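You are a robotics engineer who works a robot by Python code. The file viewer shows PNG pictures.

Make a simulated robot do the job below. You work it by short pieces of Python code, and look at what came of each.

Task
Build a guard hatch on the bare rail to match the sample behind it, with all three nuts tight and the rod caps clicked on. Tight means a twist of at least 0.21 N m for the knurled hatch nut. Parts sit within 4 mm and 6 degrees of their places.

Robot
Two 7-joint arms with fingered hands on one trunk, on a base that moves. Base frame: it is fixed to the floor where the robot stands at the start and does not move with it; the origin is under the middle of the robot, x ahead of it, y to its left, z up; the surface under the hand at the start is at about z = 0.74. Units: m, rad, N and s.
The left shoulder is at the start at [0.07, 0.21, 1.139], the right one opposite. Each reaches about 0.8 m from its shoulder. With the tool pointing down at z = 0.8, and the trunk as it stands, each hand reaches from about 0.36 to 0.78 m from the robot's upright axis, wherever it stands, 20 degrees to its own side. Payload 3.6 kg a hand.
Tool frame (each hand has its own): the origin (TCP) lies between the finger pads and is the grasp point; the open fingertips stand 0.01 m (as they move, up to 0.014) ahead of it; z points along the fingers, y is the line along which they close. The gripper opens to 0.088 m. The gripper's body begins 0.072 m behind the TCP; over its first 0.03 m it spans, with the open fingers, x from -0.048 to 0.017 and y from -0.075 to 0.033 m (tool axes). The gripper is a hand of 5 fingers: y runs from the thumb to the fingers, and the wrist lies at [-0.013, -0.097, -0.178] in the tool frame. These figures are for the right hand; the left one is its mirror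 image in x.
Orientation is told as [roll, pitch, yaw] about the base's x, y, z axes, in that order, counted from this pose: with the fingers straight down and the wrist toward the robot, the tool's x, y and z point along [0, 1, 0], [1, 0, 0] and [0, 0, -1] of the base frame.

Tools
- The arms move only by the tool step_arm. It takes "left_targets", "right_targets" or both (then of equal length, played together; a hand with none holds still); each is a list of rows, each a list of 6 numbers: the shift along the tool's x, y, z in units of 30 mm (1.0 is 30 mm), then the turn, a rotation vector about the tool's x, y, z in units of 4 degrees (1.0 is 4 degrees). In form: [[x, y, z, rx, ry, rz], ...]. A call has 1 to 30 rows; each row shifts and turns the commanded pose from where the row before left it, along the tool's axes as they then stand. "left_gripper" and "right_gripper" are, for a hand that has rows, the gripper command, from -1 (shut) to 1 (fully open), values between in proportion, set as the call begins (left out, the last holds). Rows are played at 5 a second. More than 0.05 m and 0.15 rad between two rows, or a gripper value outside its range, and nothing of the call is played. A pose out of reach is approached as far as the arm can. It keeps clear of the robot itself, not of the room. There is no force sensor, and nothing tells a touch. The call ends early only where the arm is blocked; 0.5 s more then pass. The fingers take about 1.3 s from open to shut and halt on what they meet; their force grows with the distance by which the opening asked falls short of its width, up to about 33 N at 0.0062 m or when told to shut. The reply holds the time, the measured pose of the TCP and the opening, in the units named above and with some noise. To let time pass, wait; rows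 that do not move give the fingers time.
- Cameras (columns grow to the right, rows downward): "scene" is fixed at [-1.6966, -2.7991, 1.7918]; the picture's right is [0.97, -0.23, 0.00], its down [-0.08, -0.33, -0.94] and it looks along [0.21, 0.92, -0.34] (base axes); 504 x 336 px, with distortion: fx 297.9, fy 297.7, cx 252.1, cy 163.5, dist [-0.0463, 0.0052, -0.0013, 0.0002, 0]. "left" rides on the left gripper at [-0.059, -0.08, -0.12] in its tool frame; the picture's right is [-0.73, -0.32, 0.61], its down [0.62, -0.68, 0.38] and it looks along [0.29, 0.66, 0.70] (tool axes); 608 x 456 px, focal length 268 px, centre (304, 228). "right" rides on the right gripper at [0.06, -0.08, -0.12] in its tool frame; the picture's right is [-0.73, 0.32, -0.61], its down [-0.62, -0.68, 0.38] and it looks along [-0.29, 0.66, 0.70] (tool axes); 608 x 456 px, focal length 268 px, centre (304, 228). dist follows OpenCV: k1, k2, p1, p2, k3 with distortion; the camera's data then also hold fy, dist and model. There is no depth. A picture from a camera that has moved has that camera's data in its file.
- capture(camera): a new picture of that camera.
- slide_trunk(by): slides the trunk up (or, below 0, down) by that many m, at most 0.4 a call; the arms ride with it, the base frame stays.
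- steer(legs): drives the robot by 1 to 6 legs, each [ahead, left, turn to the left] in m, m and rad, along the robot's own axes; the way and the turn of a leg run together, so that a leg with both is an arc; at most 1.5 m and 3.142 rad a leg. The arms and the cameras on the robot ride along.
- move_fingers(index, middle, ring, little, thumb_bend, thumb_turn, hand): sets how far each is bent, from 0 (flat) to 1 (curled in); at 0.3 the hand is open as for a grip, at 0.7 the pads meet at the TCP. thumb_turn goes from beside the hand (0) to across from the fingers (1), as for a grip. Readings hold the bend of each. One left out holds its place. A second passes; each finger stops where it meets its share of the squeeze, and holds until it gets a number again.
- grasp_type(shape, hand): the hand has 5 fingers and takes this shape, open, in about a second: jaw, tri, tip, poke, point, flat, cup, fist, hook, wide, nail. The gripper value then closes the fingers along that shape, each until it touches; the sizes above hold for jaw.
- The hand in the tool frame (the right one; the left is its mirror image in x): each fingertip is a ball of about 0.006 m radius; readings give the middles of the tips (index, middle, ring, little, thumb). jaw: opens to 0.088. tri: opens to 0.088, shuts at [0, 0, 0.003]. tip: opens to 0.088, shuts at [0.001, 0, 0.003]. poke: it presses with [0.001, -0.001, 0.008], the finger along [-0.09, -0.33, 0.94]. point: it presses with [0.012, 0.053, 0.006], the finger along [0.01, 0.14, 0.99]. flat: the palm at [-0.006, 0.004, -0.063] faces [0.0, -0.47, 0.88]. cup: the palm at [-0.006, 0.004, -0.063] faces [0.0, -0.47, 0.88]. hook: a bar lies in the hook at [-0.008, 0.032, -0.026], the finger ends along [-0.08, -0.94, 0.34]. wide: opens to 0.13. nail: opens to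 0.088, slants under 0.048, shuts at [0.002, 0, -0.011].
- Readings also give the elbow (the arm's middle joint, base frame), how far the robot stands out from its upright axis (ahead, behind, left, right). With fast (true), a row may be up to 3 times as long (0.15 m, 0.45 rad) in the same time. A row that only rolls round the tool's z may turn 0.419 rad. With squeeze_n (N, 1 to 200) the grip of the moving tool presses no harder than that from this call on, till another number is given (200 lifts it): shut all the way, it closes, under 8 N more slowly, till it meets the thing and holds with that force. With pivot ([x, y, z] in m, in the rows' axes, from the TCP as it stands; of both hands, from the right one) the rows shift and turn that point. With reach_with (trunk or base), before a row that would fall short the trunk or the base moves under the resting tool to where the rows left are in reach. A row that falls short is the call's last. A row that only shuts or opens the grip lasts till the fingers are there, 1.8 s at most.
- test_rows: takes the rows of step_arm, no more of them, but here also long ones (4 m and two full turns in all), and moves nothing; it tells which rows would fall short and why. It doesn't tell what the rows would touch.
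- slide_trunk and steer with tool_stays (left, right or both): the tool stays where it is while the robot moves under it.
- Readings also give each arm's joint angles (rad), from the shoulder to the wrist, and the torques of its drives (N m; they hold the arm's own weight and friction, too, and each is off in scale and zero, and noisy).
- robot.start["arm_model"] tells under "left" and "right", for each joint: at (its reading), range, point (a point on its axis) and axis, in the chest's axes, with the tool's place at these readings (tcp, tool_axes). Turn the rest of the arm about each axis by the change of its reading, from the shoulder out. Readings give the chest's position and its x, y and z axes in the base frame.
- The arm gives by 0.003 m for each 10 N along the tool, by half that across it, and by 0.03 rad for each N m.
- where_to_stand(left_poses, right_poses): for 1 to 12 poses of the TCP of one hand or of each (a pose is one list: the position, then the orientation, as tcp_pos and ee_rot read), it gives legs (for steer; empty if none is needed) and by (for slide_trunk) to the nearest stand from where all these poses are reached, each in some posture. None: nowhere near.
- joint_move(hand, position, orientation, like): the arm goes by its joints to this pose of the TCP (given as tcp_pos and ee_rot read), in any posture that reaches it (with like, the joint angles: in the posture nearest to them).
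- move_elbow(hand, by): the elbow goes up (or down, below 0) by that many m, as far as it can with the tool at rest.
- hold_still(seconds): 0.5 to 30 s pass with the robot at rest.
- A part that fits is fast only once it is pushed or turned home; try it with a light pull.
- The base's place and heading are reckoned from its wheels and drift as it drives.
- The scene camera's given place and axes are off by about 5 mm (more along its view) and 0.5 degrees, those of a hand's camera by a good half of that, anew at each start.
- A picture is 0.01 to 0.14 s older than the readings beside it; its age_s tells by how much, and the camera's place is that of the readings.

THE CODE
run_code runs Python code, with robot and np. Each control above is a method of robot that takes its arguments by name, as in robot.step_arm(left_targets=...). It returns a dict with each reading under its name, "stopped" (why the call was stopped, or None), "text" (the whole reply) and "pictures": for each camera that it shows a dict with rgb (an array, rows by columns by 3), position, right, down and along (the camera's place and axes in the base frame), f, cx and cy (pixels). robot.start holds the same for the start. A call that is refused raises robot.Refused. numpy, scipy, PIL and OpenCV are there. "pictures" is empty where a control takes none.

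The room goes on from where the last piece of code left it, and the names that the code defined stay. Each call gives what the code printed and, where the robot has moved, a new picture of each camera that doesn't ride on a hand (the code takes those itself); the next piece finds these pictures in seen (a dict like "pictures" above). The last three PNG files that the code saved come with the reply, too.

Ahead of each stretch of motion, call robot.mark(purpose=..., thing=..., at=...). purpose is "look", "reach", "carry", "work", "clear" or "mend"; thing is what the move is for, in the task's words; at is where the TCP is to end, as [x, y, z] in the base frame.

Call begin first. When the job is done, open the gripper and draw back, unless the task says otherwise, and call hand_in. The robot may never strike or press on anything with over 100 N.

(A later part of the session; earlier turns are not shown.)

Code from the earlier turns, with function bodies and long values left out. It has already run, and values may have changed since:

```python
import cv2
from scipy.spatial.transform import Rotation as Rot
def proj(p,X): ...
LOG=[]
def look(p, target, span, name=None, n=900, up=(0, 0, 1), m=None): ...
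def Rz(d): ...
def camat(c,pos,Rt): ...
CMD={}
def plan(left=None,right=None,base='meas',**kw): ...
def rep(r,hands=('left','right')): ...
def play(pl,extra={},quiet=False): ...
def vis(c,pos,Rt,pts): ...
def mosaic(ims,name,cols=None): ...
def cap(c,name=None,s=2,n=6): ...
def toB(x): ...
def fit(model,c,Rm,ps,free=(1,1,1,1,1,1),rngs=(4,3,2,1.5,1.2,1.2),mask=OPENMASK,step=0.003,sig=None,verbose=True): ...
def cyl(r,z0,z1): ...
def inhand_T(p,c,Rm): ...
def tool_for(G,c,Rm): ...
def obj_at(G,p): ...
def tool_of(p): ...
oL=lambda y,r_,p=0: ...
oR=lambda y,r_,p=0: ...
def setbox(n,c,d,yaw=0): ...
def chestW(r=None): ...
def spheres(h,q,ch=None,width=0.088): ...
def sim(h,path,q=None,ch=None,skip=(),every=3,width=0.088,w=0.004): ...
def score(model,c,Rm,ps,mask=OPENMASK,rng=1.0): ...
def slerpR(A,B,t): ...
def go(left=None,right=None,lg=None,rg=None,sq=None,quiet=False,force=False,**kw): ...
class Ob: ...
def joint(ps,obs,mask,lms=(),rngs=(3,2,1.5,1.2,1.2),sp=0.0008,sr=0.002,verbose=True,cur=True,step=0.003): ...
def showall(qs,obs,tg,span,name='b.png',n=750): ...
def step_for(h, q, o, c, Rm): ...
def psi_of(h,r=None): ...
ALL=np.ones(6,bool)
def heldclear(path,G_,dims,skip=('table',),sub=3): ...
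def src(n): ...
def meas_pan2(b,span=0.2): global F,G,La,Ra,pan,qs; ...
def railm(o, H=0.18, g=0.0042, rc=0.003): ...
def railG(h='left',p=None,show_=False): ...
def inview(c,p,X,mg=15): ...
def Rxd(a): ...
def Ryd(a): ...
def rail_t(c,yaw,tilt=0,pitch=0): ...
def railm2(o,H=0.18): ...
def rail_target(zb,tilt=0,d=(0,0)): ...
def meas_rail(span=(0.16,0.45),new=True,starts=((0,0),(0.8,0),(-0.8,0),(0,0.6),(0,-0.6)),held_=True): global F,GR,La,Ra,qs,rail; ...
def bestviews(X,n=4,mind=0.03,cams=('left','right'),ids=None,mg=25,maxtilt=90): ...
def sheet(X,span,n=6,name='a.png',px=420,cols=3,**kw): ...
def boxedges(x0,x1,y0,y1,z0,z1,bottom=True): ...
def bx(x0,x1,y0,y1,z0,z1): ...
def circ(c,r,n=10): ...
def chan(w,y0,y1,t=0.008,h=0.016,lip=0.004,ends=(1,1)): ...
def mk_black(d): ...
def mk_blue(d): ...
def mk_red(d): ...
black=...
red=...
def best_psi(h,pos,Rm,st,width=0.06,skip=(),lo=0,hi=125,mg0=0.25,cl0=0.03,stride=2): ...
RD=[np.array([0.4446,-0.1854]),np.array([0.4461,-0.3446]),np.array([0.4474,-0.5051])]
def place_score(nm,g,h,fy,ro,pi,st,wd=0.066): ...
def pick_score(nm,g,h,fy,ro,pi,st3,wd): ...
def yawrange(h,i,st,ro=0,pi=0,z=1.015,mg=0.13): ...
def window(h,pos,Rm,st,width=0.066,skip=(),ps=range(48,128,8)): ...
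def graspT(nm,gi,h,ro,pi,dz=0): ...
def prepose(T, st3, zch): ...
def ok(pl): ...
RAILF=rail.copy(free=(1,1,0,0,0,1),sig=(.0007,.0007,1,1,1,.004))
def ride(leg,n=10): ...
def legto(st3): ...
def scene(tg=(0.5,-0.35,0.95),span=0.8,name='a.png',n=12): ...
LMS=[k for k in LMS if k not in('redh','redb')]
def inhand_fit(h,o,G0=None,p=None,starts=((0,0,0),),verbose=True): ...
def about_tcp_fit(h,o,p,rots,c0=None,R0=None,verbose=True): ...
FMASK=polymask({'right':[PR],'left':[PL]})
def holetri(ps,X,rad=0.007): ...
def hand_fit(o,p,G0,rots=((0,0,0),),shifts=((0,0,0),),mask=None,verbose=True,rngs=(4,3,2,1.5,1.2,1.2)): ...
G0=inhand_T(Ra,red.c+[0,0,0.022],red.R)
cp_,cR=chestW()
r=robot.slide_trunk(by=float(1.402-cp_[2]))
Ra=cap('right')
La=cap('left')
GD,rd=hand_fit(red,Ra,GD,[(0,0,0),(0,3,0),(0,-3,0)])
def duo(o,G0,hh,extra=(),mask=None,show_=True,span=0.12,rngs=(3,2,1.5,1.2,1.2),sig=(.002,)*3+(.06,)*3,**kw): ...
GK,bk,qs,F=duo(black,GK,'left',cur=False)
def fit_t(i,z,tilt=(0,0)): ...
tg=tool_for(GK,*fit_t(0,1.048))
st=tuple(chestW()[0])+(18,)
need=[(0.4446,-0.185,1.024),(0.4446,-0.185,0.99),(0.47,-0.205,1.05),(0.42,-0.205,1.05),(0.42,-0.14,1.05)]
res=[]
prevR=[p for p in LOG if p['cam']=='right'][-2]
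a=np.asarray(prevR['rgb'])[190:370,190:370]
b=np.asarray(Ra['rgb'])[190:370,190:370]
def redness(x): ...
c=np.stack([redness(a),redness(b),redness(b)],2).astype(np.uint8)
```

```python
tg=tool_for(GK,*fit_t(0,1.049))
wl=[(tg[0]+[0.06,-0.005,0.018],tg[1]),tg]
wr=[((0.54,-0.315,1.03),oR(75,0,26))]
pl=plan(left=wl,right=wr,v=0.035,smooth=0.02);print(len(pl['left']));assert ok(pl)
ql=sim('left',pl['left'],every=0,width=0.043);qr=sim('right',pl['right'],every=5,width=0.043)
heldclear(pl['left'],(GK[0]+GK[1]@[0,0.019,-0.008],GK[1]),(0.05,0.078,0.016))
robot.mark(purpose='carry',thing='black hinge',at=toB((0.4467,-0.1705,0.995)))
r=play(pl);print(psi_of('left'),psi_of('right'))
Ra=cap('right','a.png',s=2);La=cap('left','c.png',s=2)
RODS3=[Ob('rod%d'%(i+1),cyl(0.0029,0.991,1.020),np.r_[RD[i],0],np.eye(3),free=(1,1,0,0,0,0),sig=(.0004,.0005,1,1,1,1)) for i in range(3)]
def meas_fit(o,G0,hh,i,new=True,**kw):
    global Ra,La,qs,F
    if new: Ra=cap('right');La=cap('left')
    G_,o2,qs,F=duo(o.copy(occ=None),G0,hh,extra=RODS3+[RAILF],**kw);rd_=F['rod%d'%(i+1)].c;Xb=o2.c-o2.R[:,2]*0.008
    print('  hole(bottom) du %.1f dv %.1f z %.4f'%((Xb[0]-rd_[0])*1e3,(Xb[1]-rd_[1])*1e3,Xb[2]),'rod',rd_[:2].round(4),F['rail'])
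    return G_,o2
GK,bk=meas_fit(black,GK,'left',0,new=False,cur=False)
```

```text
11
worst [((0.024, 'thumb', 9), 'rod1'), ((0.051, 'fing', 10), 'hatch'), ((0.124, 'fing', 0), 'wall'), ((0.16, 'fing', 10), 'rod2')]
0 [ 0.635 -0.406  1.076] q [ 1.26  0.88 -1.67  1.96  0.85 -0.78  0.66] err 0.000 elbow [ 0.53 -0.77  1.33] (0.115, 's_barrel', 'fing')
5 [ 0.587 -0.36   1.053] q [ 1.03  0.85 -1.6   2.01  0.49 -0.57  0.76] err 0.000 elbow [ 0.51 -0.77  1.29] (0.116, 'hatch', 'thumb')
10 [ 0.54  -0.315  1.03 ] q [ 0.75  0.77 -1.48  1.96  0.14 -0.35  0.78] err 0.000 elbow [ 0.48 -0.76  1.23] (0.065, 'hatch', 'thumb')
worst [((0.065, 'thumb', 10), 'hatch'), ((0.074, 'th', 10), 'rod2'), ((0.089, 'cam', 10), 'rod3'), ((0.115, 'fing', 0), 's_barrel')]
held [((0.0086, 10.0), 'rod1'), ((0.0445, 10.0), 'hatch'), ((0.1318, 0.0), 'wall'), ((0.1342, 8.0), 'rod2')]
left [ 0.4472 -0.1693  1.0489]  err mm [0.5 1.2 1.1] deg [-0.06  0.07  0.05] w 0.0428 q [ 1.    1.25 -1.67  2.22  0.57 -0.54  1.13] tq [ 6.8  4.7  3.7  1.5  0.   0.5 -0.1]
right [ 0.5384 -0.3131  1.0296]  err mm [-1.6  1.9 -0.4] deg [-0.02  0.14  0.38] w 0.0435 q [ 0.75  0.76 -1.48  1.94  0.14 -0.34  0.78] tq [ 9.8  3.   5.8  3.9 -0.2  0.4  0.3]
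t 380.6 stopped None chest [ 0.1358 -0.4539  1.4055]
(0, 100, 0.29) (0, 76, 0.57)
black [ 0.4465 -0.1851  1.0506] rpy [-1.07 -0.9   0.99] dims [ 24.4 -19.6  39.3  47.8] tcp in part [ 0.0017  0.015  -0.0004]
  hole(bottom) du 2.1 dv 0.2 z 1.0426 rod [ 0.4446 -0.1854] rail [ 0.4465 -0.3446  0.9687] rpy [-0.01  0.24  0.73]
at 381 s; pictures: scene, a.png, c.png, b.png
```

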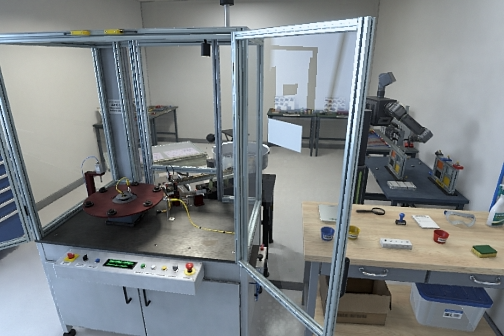

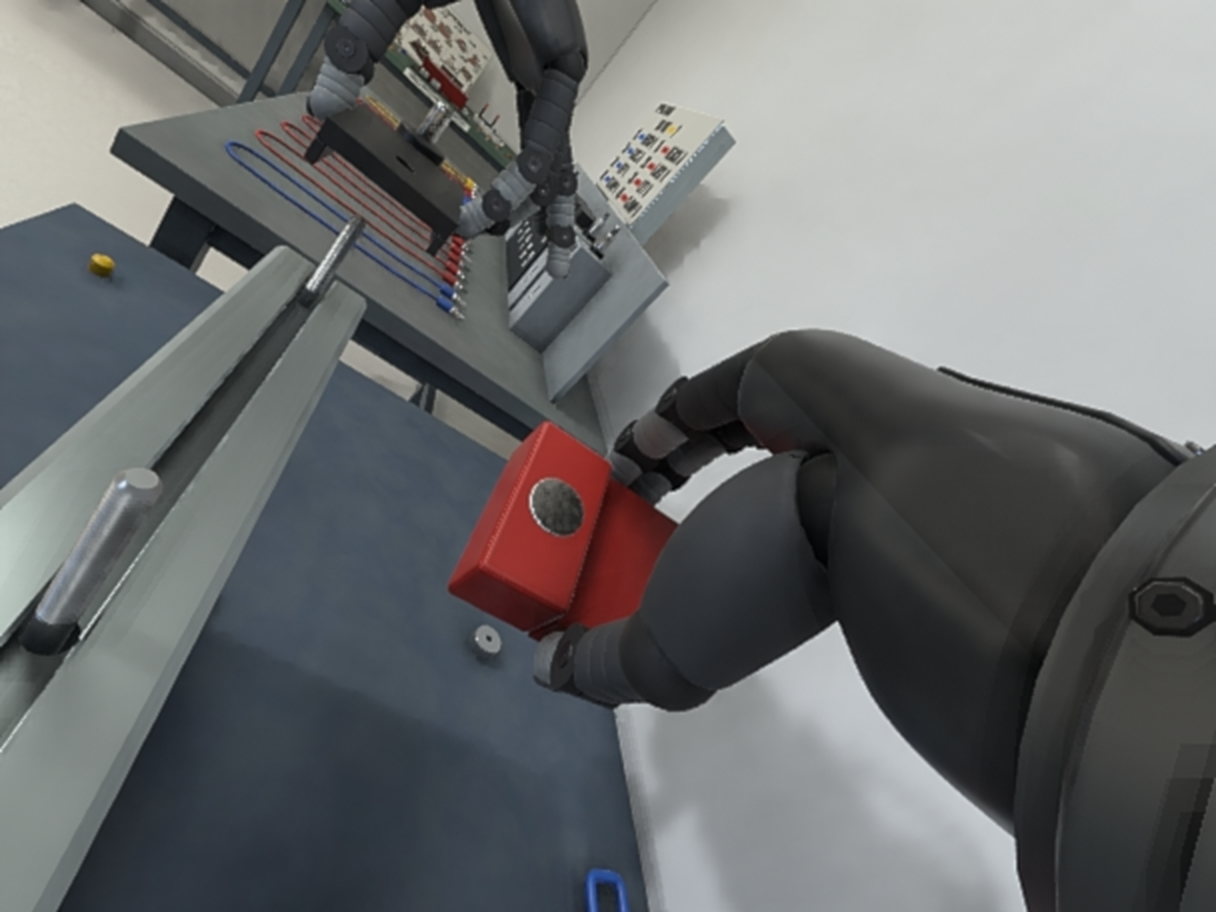

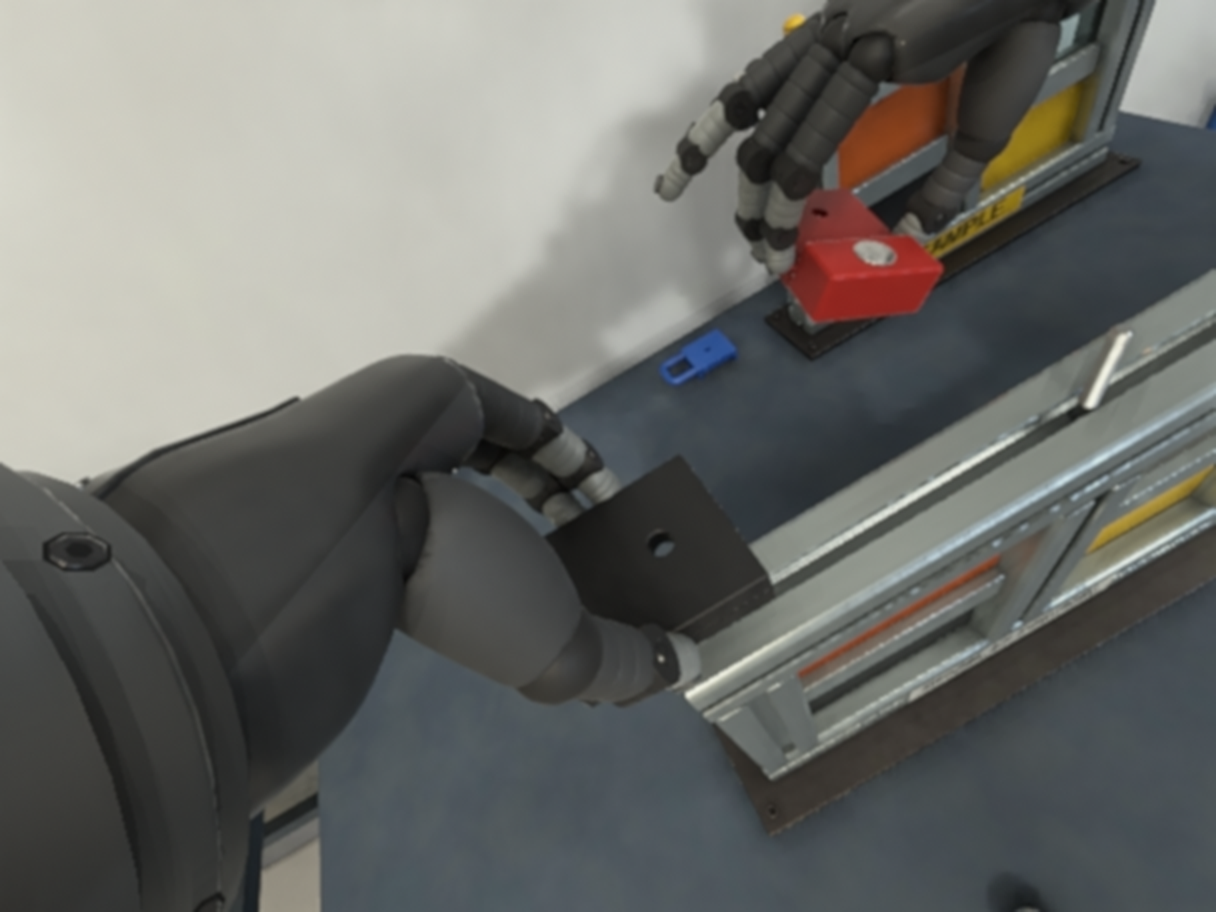

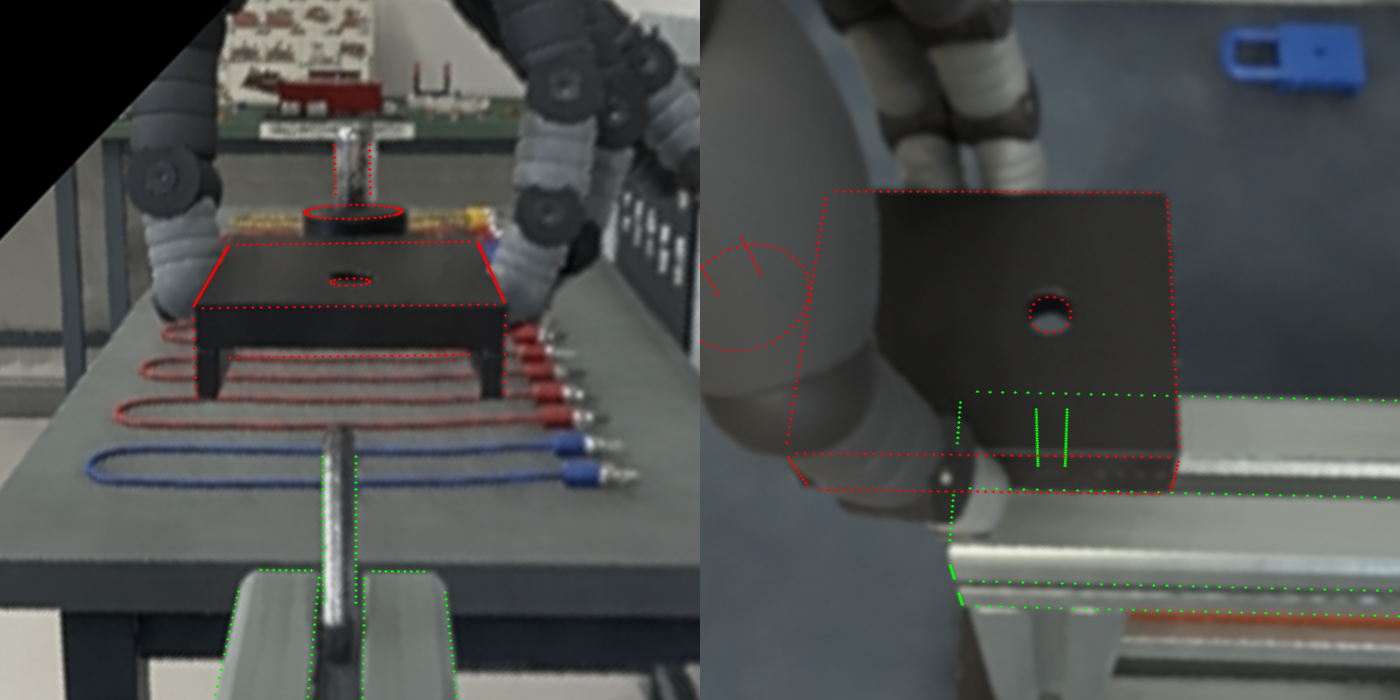

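```python
GD,rd,_,_=duo(red,GD,'right',show_=False,cur=False,rngs=(4,3,2,1.5,1.2,1.2))
def fit_tg(i,z,d=(0,0)): return np.array([F['rod%d'%(i+1)].c[0]+d[0],F['rod%d'%(i+1)].c[1]+d[1],z]),Rz(0.7)
a=step_for('left',qs[1],bk,*fit_tg(0,1.0355));print(a[0]-CMD['left'][0])
go(left=[a],base='cmd',n=3)
def meas_fit(o,G0,hh,i,new=True,occ=(0.05,0.05,0.033),**kw):
    global Ra,La,qs,F
    if new: Ra=cap('right');La=cap('left')
    G_,o2,qs,F=duo(o.copy(occ=occ),G0,hh,extra=RODS3+[RAILF],cur=False,**kw);rd_=F['rod%d'%(i+1)].c;Xb=o2.c-o2.R[:,2]*0.008
    print('  hole(bottom) du %.1f dv %.1f z %.4f'%((Xb[0]-rd_[0])*1e3,(Xb[1]-rd_[1])*1e3,Xb[2]),'rod',rd_[:2].round(4),F['rail'])
    return G_,o2
GK,bk=meas_fit(black,GK,'left',0)
```

```text
red [ 0.561 -0.317  1.033] rpy [  2.3   21.28 -99.67] dims [ 24.5  20.3 -29.9 -53.5   5.3] tcp in part [ 0.0015 -0.0242 -0.0016]
[-0.0019 -0.0003 -0.0148]
left [ 0.4449 -0.1695  1.0354]  err mm [0.1 1.3 2.3] deg [-0.25 -0.08 -0.15] w 0.0428 q [ 0.98  1.23 -1.68  2.2   0.55 -0.55  1.13] tq [ 6.3  5.   3.7  1.  -0.   0.6 -0. ]
t 381.8 stopped None chest [ 0.1356 -0.4538  1.4055]
black [ 0.4435 -0.1847  1.0361] rpy [1.32 0.09 0.42] dims [ 24.4 -19.6  39.3  47.8] tcp in part [ 0.0017  0.015  -0.001 ]
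  hole(bottom) du -0.7 dv 0.8 z 1.0281 rod [ 0.4443 -0.1854] rail [ 0.4462 -0.3443  0.9687] rpy [-0.01  0.24  0.77]
at 382 s; pictures: scene, b.png
```

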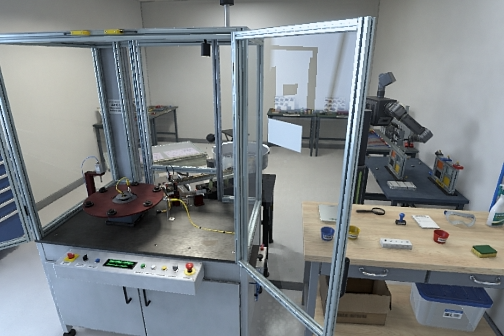

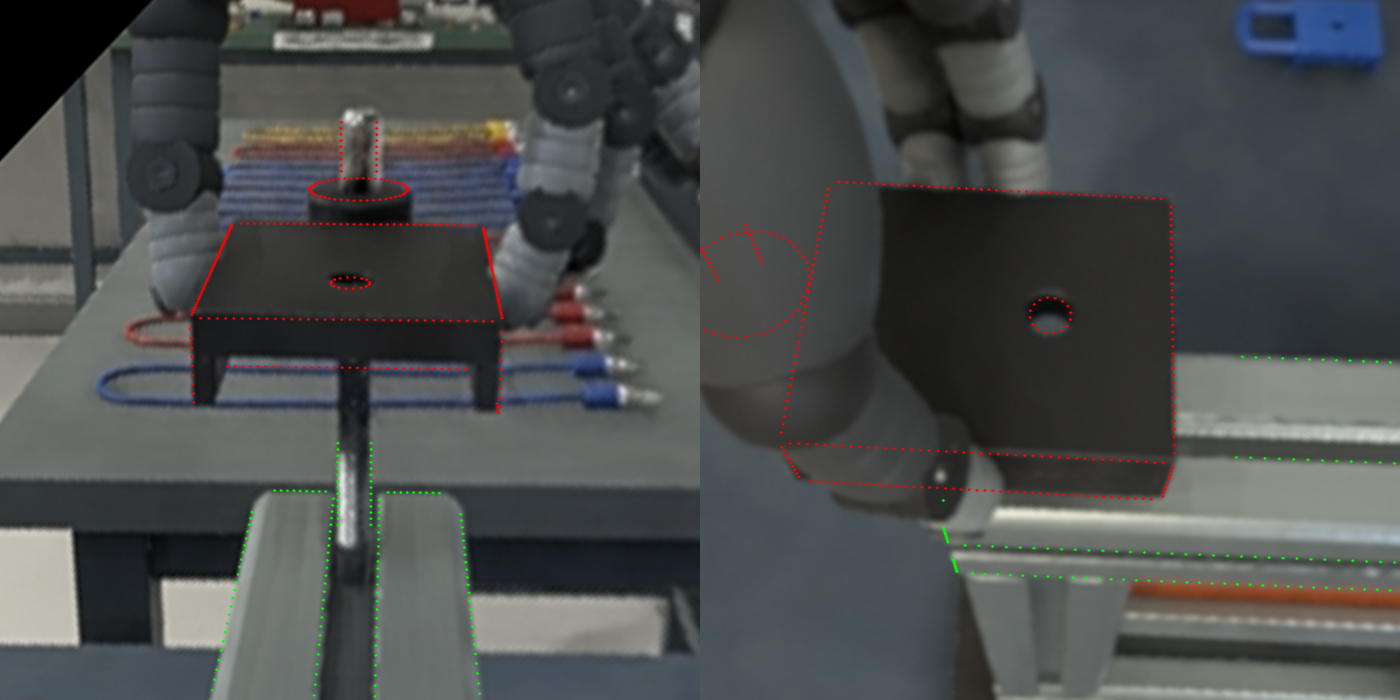

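```python
p0,R0_=CMD['left']
go(left=[(p0+[0.0005,-0.0007,-0.002],R0_,0.002),(p0+[0.0005,-0.0007,-0.0115],R0_,0.0035)],base='cmd',ease=False,smooth=0)
GK,bk=meas_fit(black,GK,'left',0)
```

```text
left [ 0.4454 -0.1703  1.0228]  err mm [0.1 1.2 1.3] deg [-0.18 -0.12 -0.27] w 0.0428 q [ 0.94  1.21 -1.67  2.17  0.51 -0.53  1.15] tq [ 6.2  4.8  3.7  1.3 -0.   0.7 -0.1]
t 383.0 stopped None chest [ 0.1358 -0.4539  1.4055]
black [ 0.4448 -0.1861  1.0247] rpy [0.75 0.88 0.31] dims [ 24.4 -19.6  39.3  47.8] tcp in part [ 0.0015  0.0149 -0.0007]
  hole(bottom) du 0.1 dv -0.6 z 1.0167 rod [ 0.4446 -0.1854] rail [ 0.4465 -0.3448  0.9687] rpy [-0.01  0.24  0.75]
at 383 s; pictures: scene, b.png
```

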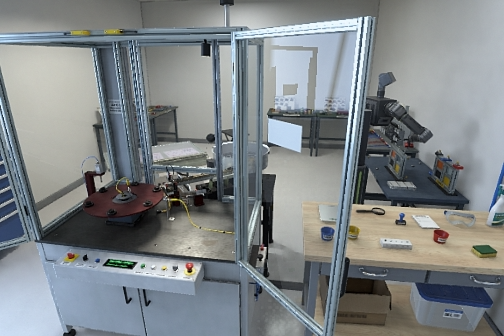

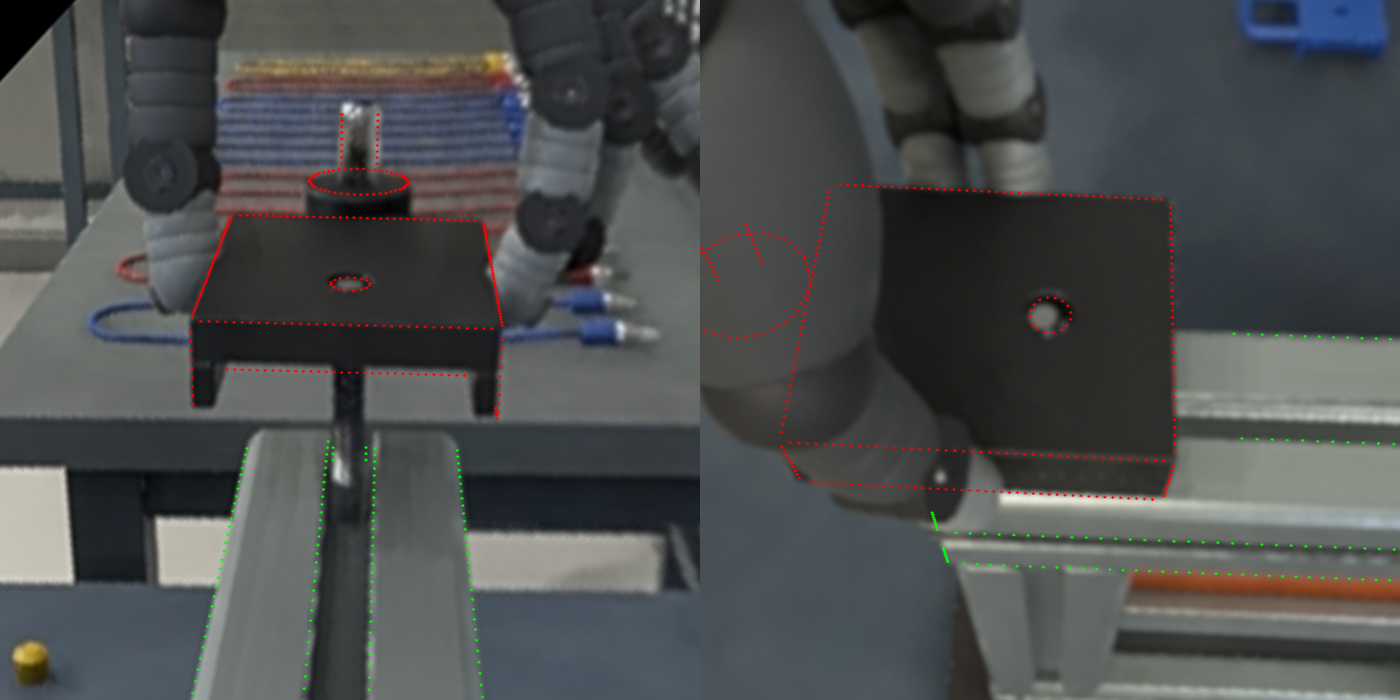

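```python
a=step_for('left',qs[1],bk,np.array([0.4446,-0.1856,1.012]),Rz(0.72))
go(left=[(a[0],a[1],0.006),(a[0]-[0,0,0.016],a[1],0.004)],base='cmd',ease=False,smooth=0)
GK,bk=meas_fit(black,GK,'left',0)
```

```text
left [ 0.4456 -0.171   0.9943]  err mm [ 0.6 -0.   1.6] deg [-0.11  0.4  -0.05] w 0.0428 q [ 0.89  1.17 -1.69  2.1   0.4  -0.47  1.23] tq [ 6.6  5.1  3.9  1.5 -0.   0.6 -0.1]
t 384.8 stopped None chest [ 0.1352 -0.4536  1.404 ]
black [ 0.4443 -0.1864  0.9968] rpy [0.43 0.15 0.94] dims [ 24.4 -19.6  39.3  47.8] tcp in part [ 0.0021  0.015  -0.0012]
  hole(bottom) du -0.2 dv -0.6 z 0.9888 rod [ 0.4446 -0.1857] rail [ 0.4467 -0.344   0.9687] rpy [-0.01  0.24  0.82]
at 385 s; pictures: scene, b.png
```

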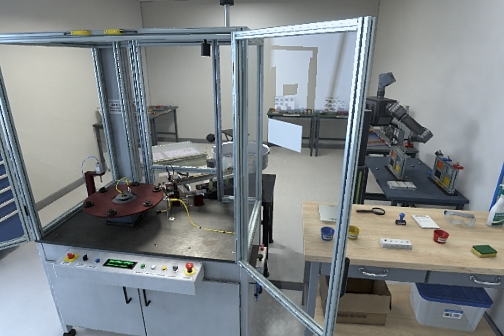

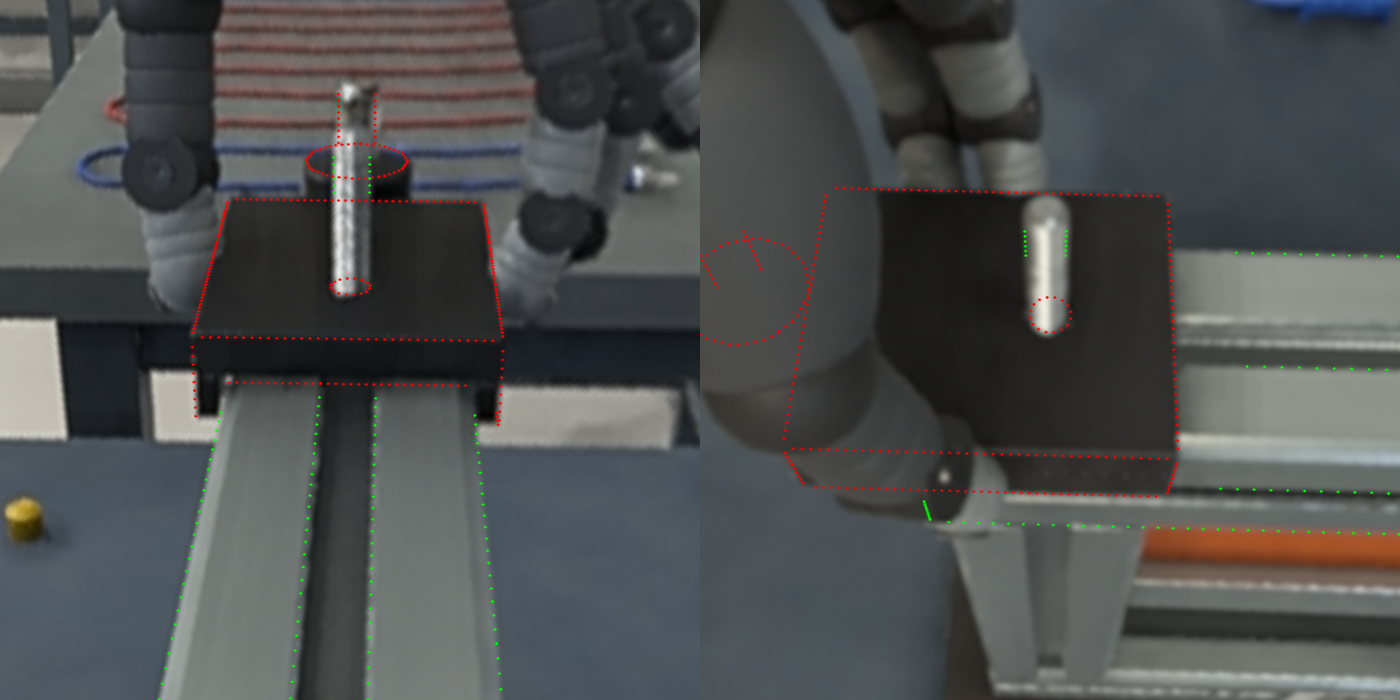

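```python
setbox('f_black',(0.4444,-0.166,0.989),(0.05,0.08,0.018));setbox('f_pin',(0.444,-0.1377,1.005),(0.02,0.02,0.026))
GD,rd,_,_=duo(red,GD,'right',show_=True,cur=False,rngs=(4,3,2,1.5,1.2,1.2))
tg=tool_for(GD,*fit_t(2,1.047));print(tg[0]);st=tuple(chestW()[0])+(18,)
window('right',*tg,st,0.043);window('right',tg[0]-[0,0,0.05],tg[1],st,0.043,skip=('rod3','hatch'))
wr=[((0.53,-0.43,1.055),oR(120,0,14)),(tg[0]+[0.03,0,0.012],slerpR(oR(120,0,14),tg[1],0.8)),tg]
p0,R0_=CMD['left']
OBL3=((0.54,-0.365,1.035),oL(-75,0,26))
wl=[(p0+[0,0,0.06],R0_),((0.50,-0.23,1.065),oL(-35,10,13)),OBL3]
window('left',*OBL3,st,0.06)
pl=plan(left=wl,right=wr,base='cmd',v=0.035,w=0.12,smooth=0.02);print(len(pl['left']),ok(pl))
ql=sim('left',pl['left'],every=4,width=0.066,skip=('f_black',));qr=sim('right',pl['right'],every=4,width=0.043)
heldclear(pl['right'],(GD[0]+GD[1]@[0,-0.0166,-0.005],GD[1]),(0.05,0.075,0.022))
vis('left',np.array(OBL3[0]),OBL3[1],dict(r3=(0.447,-0.505,1.024),h=(0.447,-0.485,1.05),b=(0.447,-0.505,0.99)))
```

```text
red [ 0.5625 -0.3172  1.0331] rpy [  2.07  23.71 -98.57] dims [ 24.5  20.3 -29.9 -53.5   5.3] tcp in part [ 0.0018 -0.0241 -0.0014]
[ 0.4495 -0.5292  1.0456]
48:-0.61/24f 56:-0.49/24f 64:-0.37/24f 72:-0.25/24f 80:-0.12/24f 88:-0.00/24f 96:0.11/24f 104:0.23/24f 112:0.34/24f 120:0.18/24f
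48:-0.54/140k 56:-0.43/140k 64:-0.31/140k 72:-0.19/140k 80:-0.08/140k 88:0.04/140k 96:0.16/140k 104:0.27/140k 112:0.38/140k 120:0.22/140k
48:0.50/65t 56:0.60/65t 64:0.70/65t 72:0.80/65t 80:0.77/65t 88:0.56/65t 96:0.27/65t 104:-0.09/65t 112:-0.07/66t 120:0.28/66t
18 True
0 [ 0.445 -0.171  0.993] q [ 0.87  1.16 -1.67  2.08  0.38 -0.47  1.24] err 0.000 elbow [0.16 0.06 1.3 ] (0.009, 'hatch', 'thumb')
4 [ 0.455 -0.182  1.054] q [ 1.    1.21 -1.64  2.21  0.62 -0.53  1.01] err 0.000 elbow [0.15 0.07 1.33] (0.03, 'rod1', 'thumb')
8 [ 0.49  -0.22   1.063] q [ 1.14  1.07 -1.75  2.1   0.89 -0.36  0.51] err 0.000 elbow [0.2  0.06 1.33] (0.028, 'rod1', 'thumb')
12 [ 0.516 -0.285  1.053] q [ 1.58  0.68 -2.36  1.92  1.43  0.14 -0.01] err 0.000 elbow [0.32 0.02 1.39] (0.052, 'hatch', 'thumb')
16 [ 0.538 -0.359  1.036] q [ 1.55  0.37 -2.41  1.65  0.87  0.41  0.43] err 0.000 elbow [ 0.38 -0.05  1.37] (0.061, 'hatch', 'thumb')
17 [ 0.54  -0.365  1.035] q [ 1.53  0.36 -2.39  1.63  0.79  0.42  0.48] err 0.000 elbow [ 0.38 -0.05  1.37] (0.063, 'hatch', 'thumb')
worst [((0.009, 'thumb', 0), 'hatch'), ((0.017, 'kn', 0), 'f_pin'), ((0.023, 'thumb', 6), 'rod1'), ((0.069, 'thumb', 15), 'rod2')]
0 [ 0.54  -0.315  1.03 ] q [ 0.75  0.76 -1.48  1.94  0.14 -0.34  0.78] err 0.000 elbow [ 0.48 -0.76  1.23] (0.065, 'hatch', 'thumb')
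4 [ 0.535 -0.368  1.042] q [ 1.42  0.8  -2.19  1.92  0.48  0.07  0.63] err 0.000 elbow [ 0.54 -0.75  1.35] (0.074, 'rod2', 'fing')
8 [ 0.527 -0.433  1.055] q [ 1.77  0.68 -2.57  1.84  0.04  0.51  0.95] err 0.002 elbow [ 0.56 -0.72  1.43] (0.078, 'hatch', 'fing')
12 [ 0.499 -0.492  1.057] q [ 1.76  0.78 -2.48  1.9  -0.55  0.78  1.12] err 0.000 elbow [ 0.55 -0.75  1.43] (0.04, 'rod3', 'fing')
16 [ 0.455 -0.529  1.048] q [ 1.64  0.84 -2.32  2.04 -1.03  1.    1.22] err 0.000 elbow [ 0.54 -0.76  1.4 ] (0.023, 'rod3', 'fing')
17 [ 0.449 -0.529  1.046] q [ 1.6   0.84 -2.28  2.06 -1.09  1.03  1.25] err 0.000 elbow [ 0.54 -0.76  1.39] (0.024, 'rod3', 'fing')
worst [((0.023, 'fing', 16), 'rod3'), ((0.051, 'thumb', 17), 'hatch'), ((0.073, 'fing', 5), 'rod2'), ((0.112, 'fing', 0), 'f_black')]
held [((0.0061, 17.0), 'rod3'), ((0.0425, 17.0), 'hatch'), ((0.0512, 4.333333333333333), 'rod2'), ((0.0918, 0.0), 'f_black')]
left {'r3': 'ok(426,115)', 'h': 'ok(412,94)', 'b': 'ok(447,146)'}
at 385 s; pictures: scene, b.png
```

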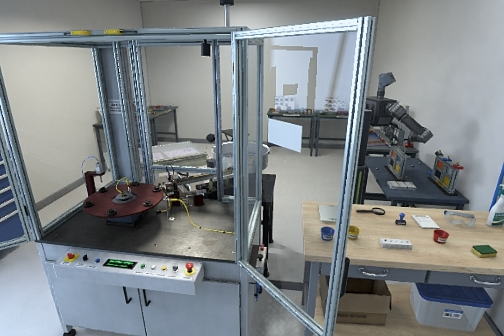

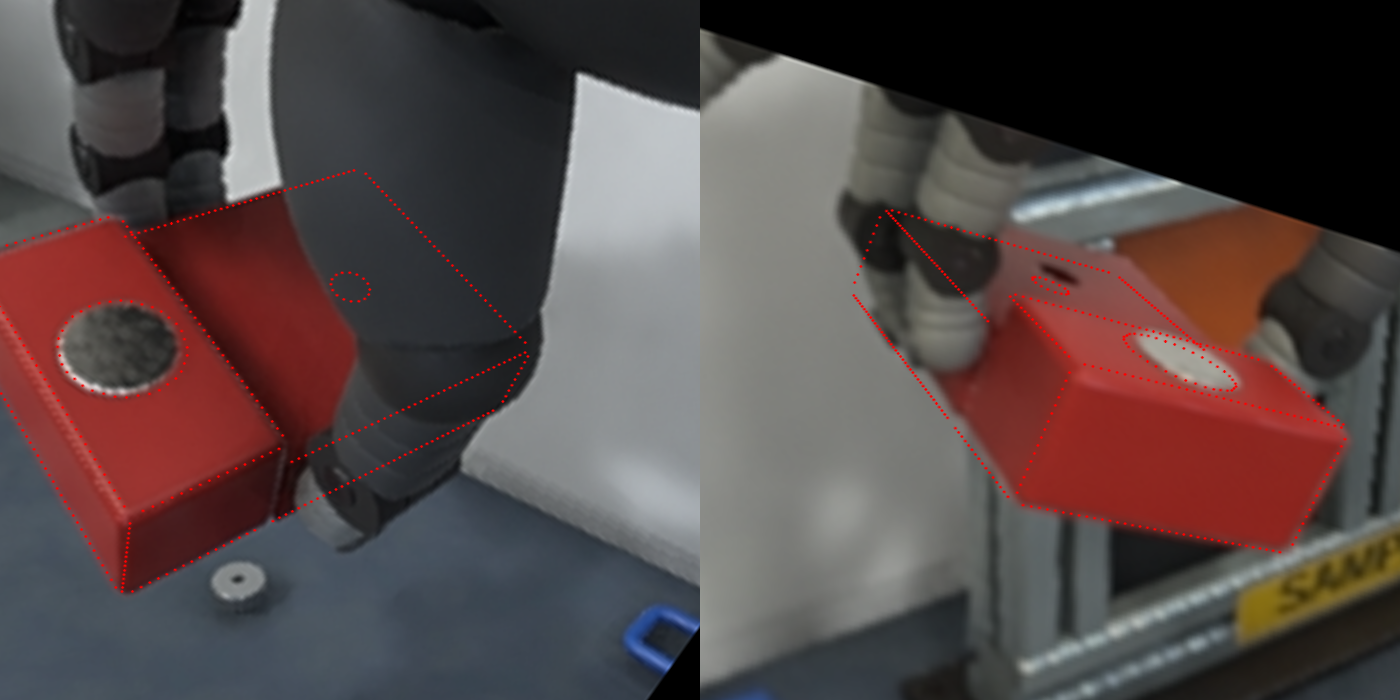

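```python
wr=[((0.555,-0.36,1.05),oR(88,-5,2)),((0.525,-0.46,1.062),oR(130,-4,2)),(tg[0]+[0.025,0,0.013],slerpR(oR(130,-4,2),tg[1],0.8)),tg]
OBL3=((0.525,-0.385,1.02),oL(-88,-14,14))
wl=[(p0+[0,0,0.06],R0_),((0.50,-0.23,1.065),oL(-35,3,4)),((0.525,-0.34,1.045),oL(-75,-10,10)),OBL3]
window('left',*OBL3,st,0.06)
pl=plan(left=wl,right=wr,base='cmd',v=0.035,w=0.12,smooth=0.02);print(len(pl['left']),ok(pl))
ql=sim('left',pl['left'],every=3,width=0.066,skip=('f_black',));qr=sim('right',pl['right'],every=3,width=0.043)
heldclear(pl['right'],(GD[0]+GD[1]@[0,-0.0166,-0.005],GD[1]),(0.05,0.075,0.022))
vis('left',np.array(OBL3[0]),OBL3[1],dict(r3=(0.447,-0.505,1.024),h=(0.447,-0.485,1.05),b=(0.447,-0.505,0.99)));print(camat('left',np.array(OBL3[0]),OBL3[1])['position'])
def gap(ql,qr,wl_=0.066,wr_=0.043):
    A,ra,na=spheres('left',ql,width=wl_);B,rb,nb=spheres('right',qr,width=wr_);D=np.linalg.norm(A[:,None]-B[None],axis=2)-ra[:,None]-rb[None];i,j=np.unravel_index(D.argmin(),D.shape);return round(float(D.min()),3),na[i],nb[j]
print(gap(ql,qr))
```

```text
48:0.48/54t 56:0.59/54t 64:0.69/54t 72:0.77/54t 80:0.77/54t 88:0.77/54t 96:0.65/54t 104:0.51/54t 112:0.32/54t 120:0.13/55t
20 True
0 [ 0.445 -0.171  0.993] q [ 0.87  1.16 -1.67  2.08  0.38 -0.47  1.24] err 0.000 elbow [0.16 0.06 1.3 ] (0.009, 'hatch', 'thumb')
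3 [ 0.449 -0.175  1.048] q [ 0.98  1.23 -1.64  2.22  0.57 -0.57  1.11] err 0.000 elbow [0.15 0.07 1.33] (0.033, 'rod1', 'thumb')
6 [ 0.474 -0.202  1.059] q [ 1.09  1.1  -1.67  2.18  0.72 -0.6   0.78] err 0.000 elbow [0.19 0.07 1.32] (0.026, 'rod1', 'thumb')
9 [ 0.499 -0.234  1.064] q [ 1.16  0.96 -1.7   2.11  0.85 -0.62  0.47] err 0.000 elbow [0.23 0.05 1.32] (0.041, 'rod1', 'thumb')
12 [ 0.511 -0.279  1.056] q [ 1.17  0.83 -1.74  2.04  0.96 -0.52  0.15] err 0.000 elbow [0.27 0.03 1.31] (0.06, 'hatch', 'thumb')
15 [ 0.522 -0.326  1.047] q [ 1.21  0.68 -1.8   1.93  1.17 -0.43 -0.24] err 0.000 elbow [0.3  0.01 1.31] (0.06, 'hatch', 'thumb')
18 [ 0.525 -0.379  1.024] q [ 1.16  0.53 -1.83  1.77  1.59 -0.36 -0.88] err 0.000 elbow [ 0.33 -0.02  1.29] (0.053, 'hatch', 'thumb')
19 [ 0.525 -0.385  1.02 ] q [ 1.12  0.52 -1.79  1.75  1.63 -0.38 -0.97] err 0.000 elbow [ 0.33 -0.03  1.28] (0.052, 'hatch', 'thumb')
worst [((0.009, 'thumb', 0), 'hatch'), ((0.017, 'kn', 0), 'f_pin'), ((0.025, 'fing', 0), 'rod1'), ((0.057, 'th', 19), 'rod2')]
0 [ 0.54  -0.315  1.03 ] q [ 0.75  0.76 -1.48  1.94  0.14 -0.34  0.78] err 0.000 elbow [ 0.48 -0.76  1.23] (0.065, 'hatch', 'thumb')
3 [ 0.548 -0.339  1.041] q [ 1.16  0.77 -1.82  1.99  0.53 -0.43  0.6 ] err 0.000 elbow [ 0.53 -0.74  1.3 ] (0.083, 'hatch', 'thumb')
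6 [ 0.55  -0.377  1.052] q [ 1.5   0.75 -2.1   2.    1.09 -0.4   0.1 ] err 0.000 elbow [ 0.55 -0.73  1.37] (0.088, 'rod2', 'fing')
9 [ 0.536 -0.424  1.058] q [ 1.52  0.87 -2.1   1.99  1.83 -0.48 -0.92] err 0.000 elbow [ 0.54 -0.77  1.38] (0.08, 'hatch', 'fing')
12 [ 0.519 -0.468  1.061] q [ 1.36  0.98 -1.89  1.97  1.97 -0.84 -1.38] err 0.000 elbow [ 0.52 -0.8   1.36] (0.068, 'rod3', 'fing')
15 [ 0.491 -0.506  1.06 ] q [ 1.3   1.01 -1.82  1.99  1.96 -1.09 -1.63] err 0.000 elbow [ 0.51 -0.8   1.35] (0.032, 'rod3', 'fing')
18 [ 0.455 -0.529  1.049] q [ 1.28  0.97 -1.86  2.05  1.89 -1.24 -1.78] err 0.000 elbow [ 0.51 -0.79  1.34] (0.023, 'rod3', 'fing')
19 [ 0.449 -0.529  1.046] q [ 1.28  0.95 -1.87  2.06  1.87 -1.25 -1.79] err 0.000 elbow [ 0.52 -0.79  1.34] (0.024, 'rod3', 'fing')
worst [((0.023, 'fing', 18), 'rod3'), ((0.051, 'thumb', 19), 'hatch'), ((0.074, 'th', 0), 'rod2'), ((0.112, 'fing', 0), 'f_black')]
held [((0.0061, 19.0), 'rod3'), ((0.0425, 19.0), 'hatch'), ((0.0579, 0.0), 'rod2'), ((0.0918, 0.0), 'f_black')]
left {'r3': 'ok(344,96)', 'h': 'ok(322,81)', 'b': 'ok(375,120)'}
[ 0.4348 -0.2858  1.0998]
(0.1, 'fing', 'palm')
at 385 s; pictures: scene
```

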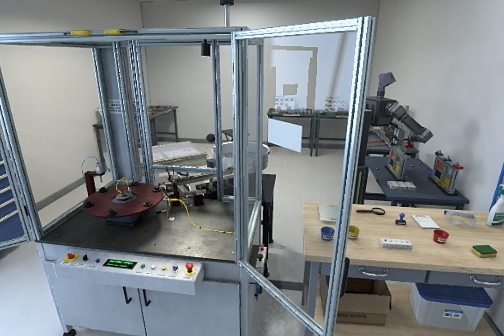

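```python
robot.mark(purpose='clear',thing='black hinge',at=toB(OBL3[0]))
r=robot.move_fingers(index=0.39,middle=0.39,thumb_bend=0.39,hand='left');rep(r,('left',));print(r['left_fingertips'])
Rb=cap('right')
robot.mark(purpose='carry',thing='red block',at=toB((0.4495,-0.5292,0.994)))
r=play(pl);print(psi_of('left'),psi_of('right'),r['right_fingertips'])
Ra=cap('right','a.png',s=2);La=cap('left','c.png',s=2)
look(Rb,(0.4446,-0.18,0.995),0.12,'d.png')
GD,rd=meas_fit(red,GD,'right',2,new=False,rngs=(5,4,3,2,1.5,1.2,1.2))
```

```text
left [ 0.4456 -0.1711  0.9943]  err mm [ 0.6 -0.1  1.6] deg [-0.08  0.37 -0.07] w 0.0659 q [ 0.89  1.17 -1.69  2.1   0.39 -0.47  1.23] tq [ 6.7  5.4  3.5  1.7  0.   0.5 -0.1]
t 386.1 stopped None chest [ 0.1351 -0.4536  1.404 ]
[[-0.0046, 0.04, 0.003], [0.0088, 0.0401, 0.0032], [0.0263, 0.0721, -0.0106], [0.0406, 0.0595, -0.0237], [0.0023, -0.04, 0.0016]]
left [ 0.5264 -0.3832  1.0225]  err mm [1.4 1.8 2.5] deg [ 0.16 -0.24  0.04] w 0.0657 q [ 1.56  0.31 -2.37  1.77  1.06  0.13 -0.05] tq [12.6  1.4  3.7 -0.1  0.2  0.7 -0.1]
right [ 0.4526 -0.5279  1.0458]  err mm [3.1 1.3 0.2] deg [ 0.18  0.25 -0.06] w 0.0434 q [ 1.53  0.87 -2.17  2.06  2.   -1.08 -1.85] tq [ 9.5  0.2  5.   1.4  0.5 -0.4  0.3]
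t 391.4 stopped None chest [ 0.1381 -0.4546  1.4031]
(1, 124, 0.19) (0, 112, 0.35) [[0.005, 0.0288, 0.004], [-0.0076, 0.0299, 0.0053], [-0.0262, 0.0731, -0.0114], [-0.0412, 0.0591, -0.0244], [-0.0031, -0.029, 0.003]]
red [ 0.4498 -0.5043  1.0459] rpy [ 2.07 -0.92 -0.37] dims [ 24.5  20.3 -29.9 -53.5   5.3] tcp in part [ 0.0021 -0.0235 -0.0004]
  hole(bottom) du 3.3 dv 1.2 z 1.0379 rod [ 0.4466 -0.5052] rail [ 0.446  -0.3428  0.9687] rpy [-0.01  0.24  0.75]
at 391 s; pictures: scene, c.png, d.png, b.png
```

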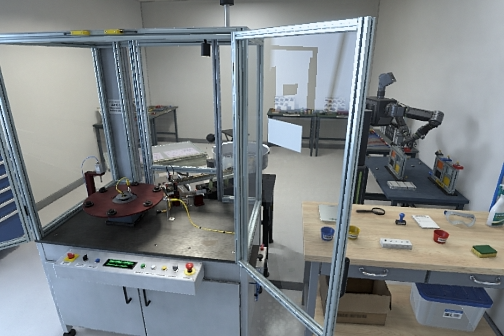

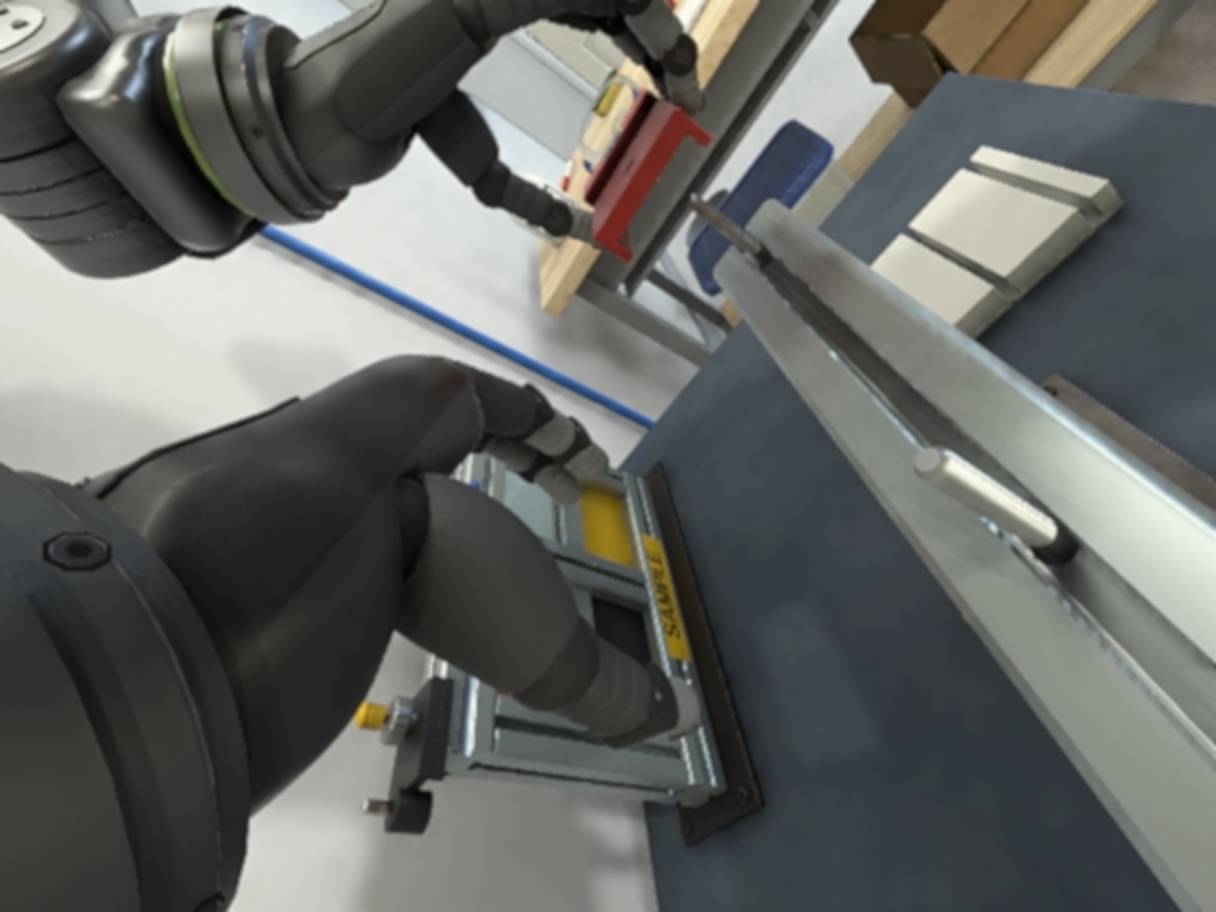

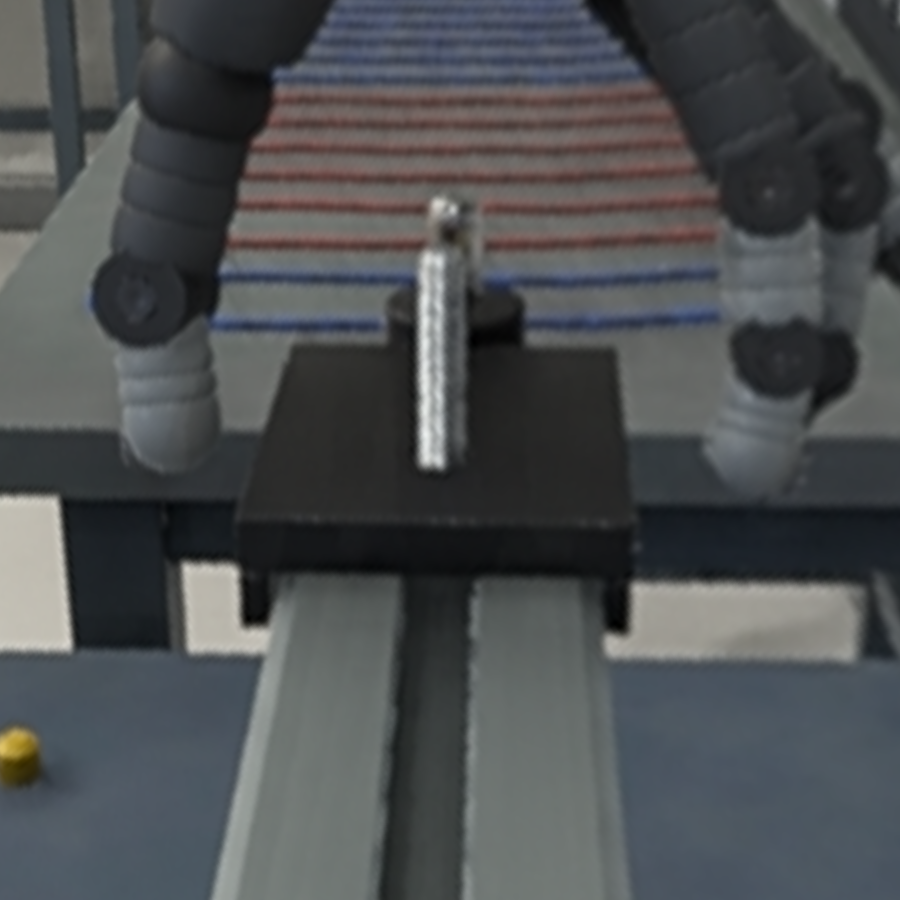

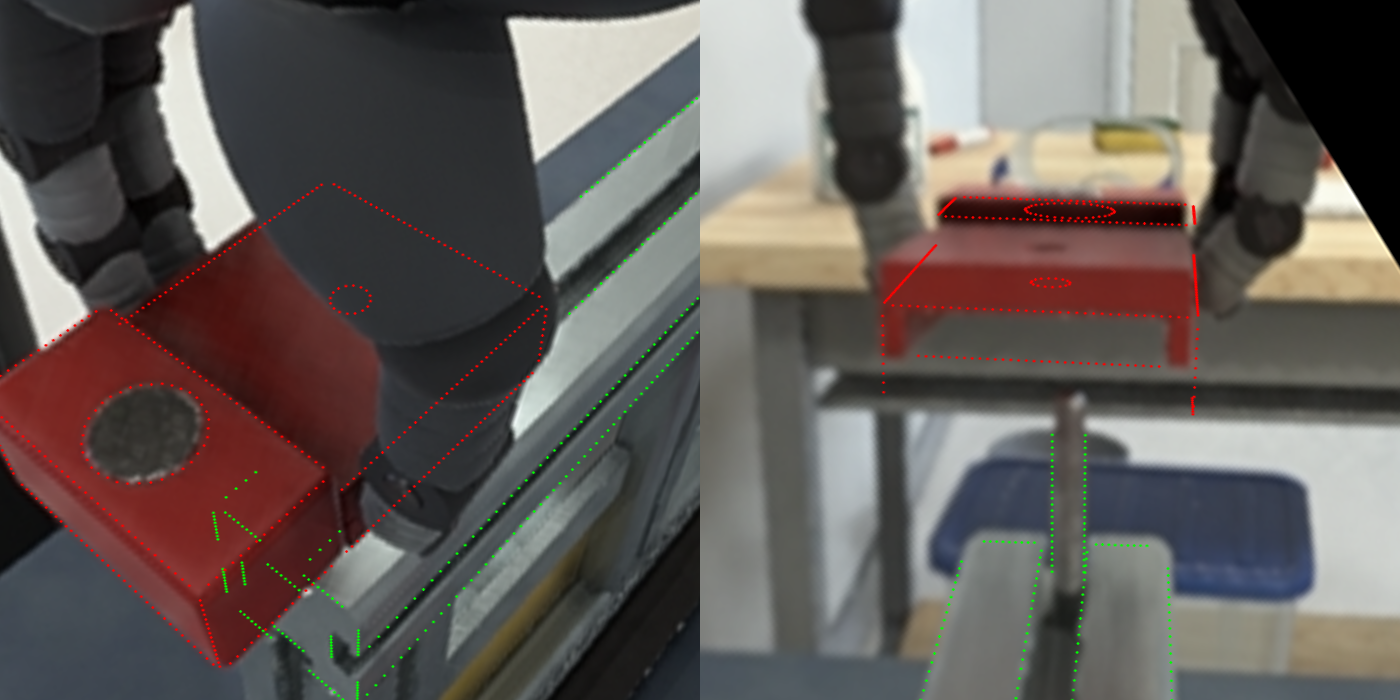

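```python
chan.__defaults__=(0.0068,0.0153,0.0036,(1,1))
def meas_fit(o,G0,hh,i,new=True,occ=(0.05,0.05,0.033),starts=((0,0,0,0,0,0),),**kw):
    global Ra,La,qs,F
    if new: Ra=cap('right');La=cap('left')
    P=[Ra,La];j=0 if hh=='right' else 1;c0,R0=obj_at(G0,P[j]);m=o.model();best=[]
    if len(starts)>1:
        for s in starts:
            c1,R1=fit(m,c0+np.array(s[:3])*1e-3,Rot.from_rotvec(np.radians(s[3:])).as_matrix()@R0,P,mask=FMASK,rngs=(3,2,1.5,1.2),verbose=False,step=0.002)[:2];best.append((score(m,c1,R1,P,mask=FMASK),c1,R1))
        best.sort(key=lambda x:-x[0]);print([round(b[0]) for b in best]);G0=inhand_T(P[j],*best[0][1:])
    G_,o2,qs,F=duo(o.copy(occ=occ),G0,hh,extra=RODS3+[RAILF],cur=False,**kw);rd_=F['rod%d'%(i+1)].c;Xb=o2.c-o2.R[:,2]*0.0068
    print('  hole(bottom) du %.1f dv %.1f z %.4f'%((Xb[0]-rd_[0])*1e3,(Xb[1]-rd_[1])*1e3,Xb[2]),'rod',rd_[:2].round(4),F['rail'])
    return G_,o2
RAILF=RAILF.copy(c=(0.4467,-0.3447,0.9687),R=Rz(0.74),sig=(.0005,.0004,1,1,1,.002))
GD2,rd=meas_fit(red,GD,'right',2,new=False,starts=[(0,dv,dz,rx,0,0) for dv in(0,-2) for dz in(4,6) for rx in(0,3,6)])
```

```text
[155, 155, 155, 148, 148, 147, 141, 136, 134, 114, 94, 84]
red [ 0.4505 -0.5049  1.0518] rpy [ 7.19 -1.   -0.4 ] dims [ 24.5  20.3 -29.9 -53.5   5.3] tcp in part [ 0.0012 -0.0224 -0.004 ]
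  hole(bottom) du 3.8 dv 1.1 z 1.0450 rod [ 0.4468 -0.5052] rail [ 0.446  -0.3444  0.9687] rpy [0.   0.   0.65]
at 391 s; pictures: b.png
```

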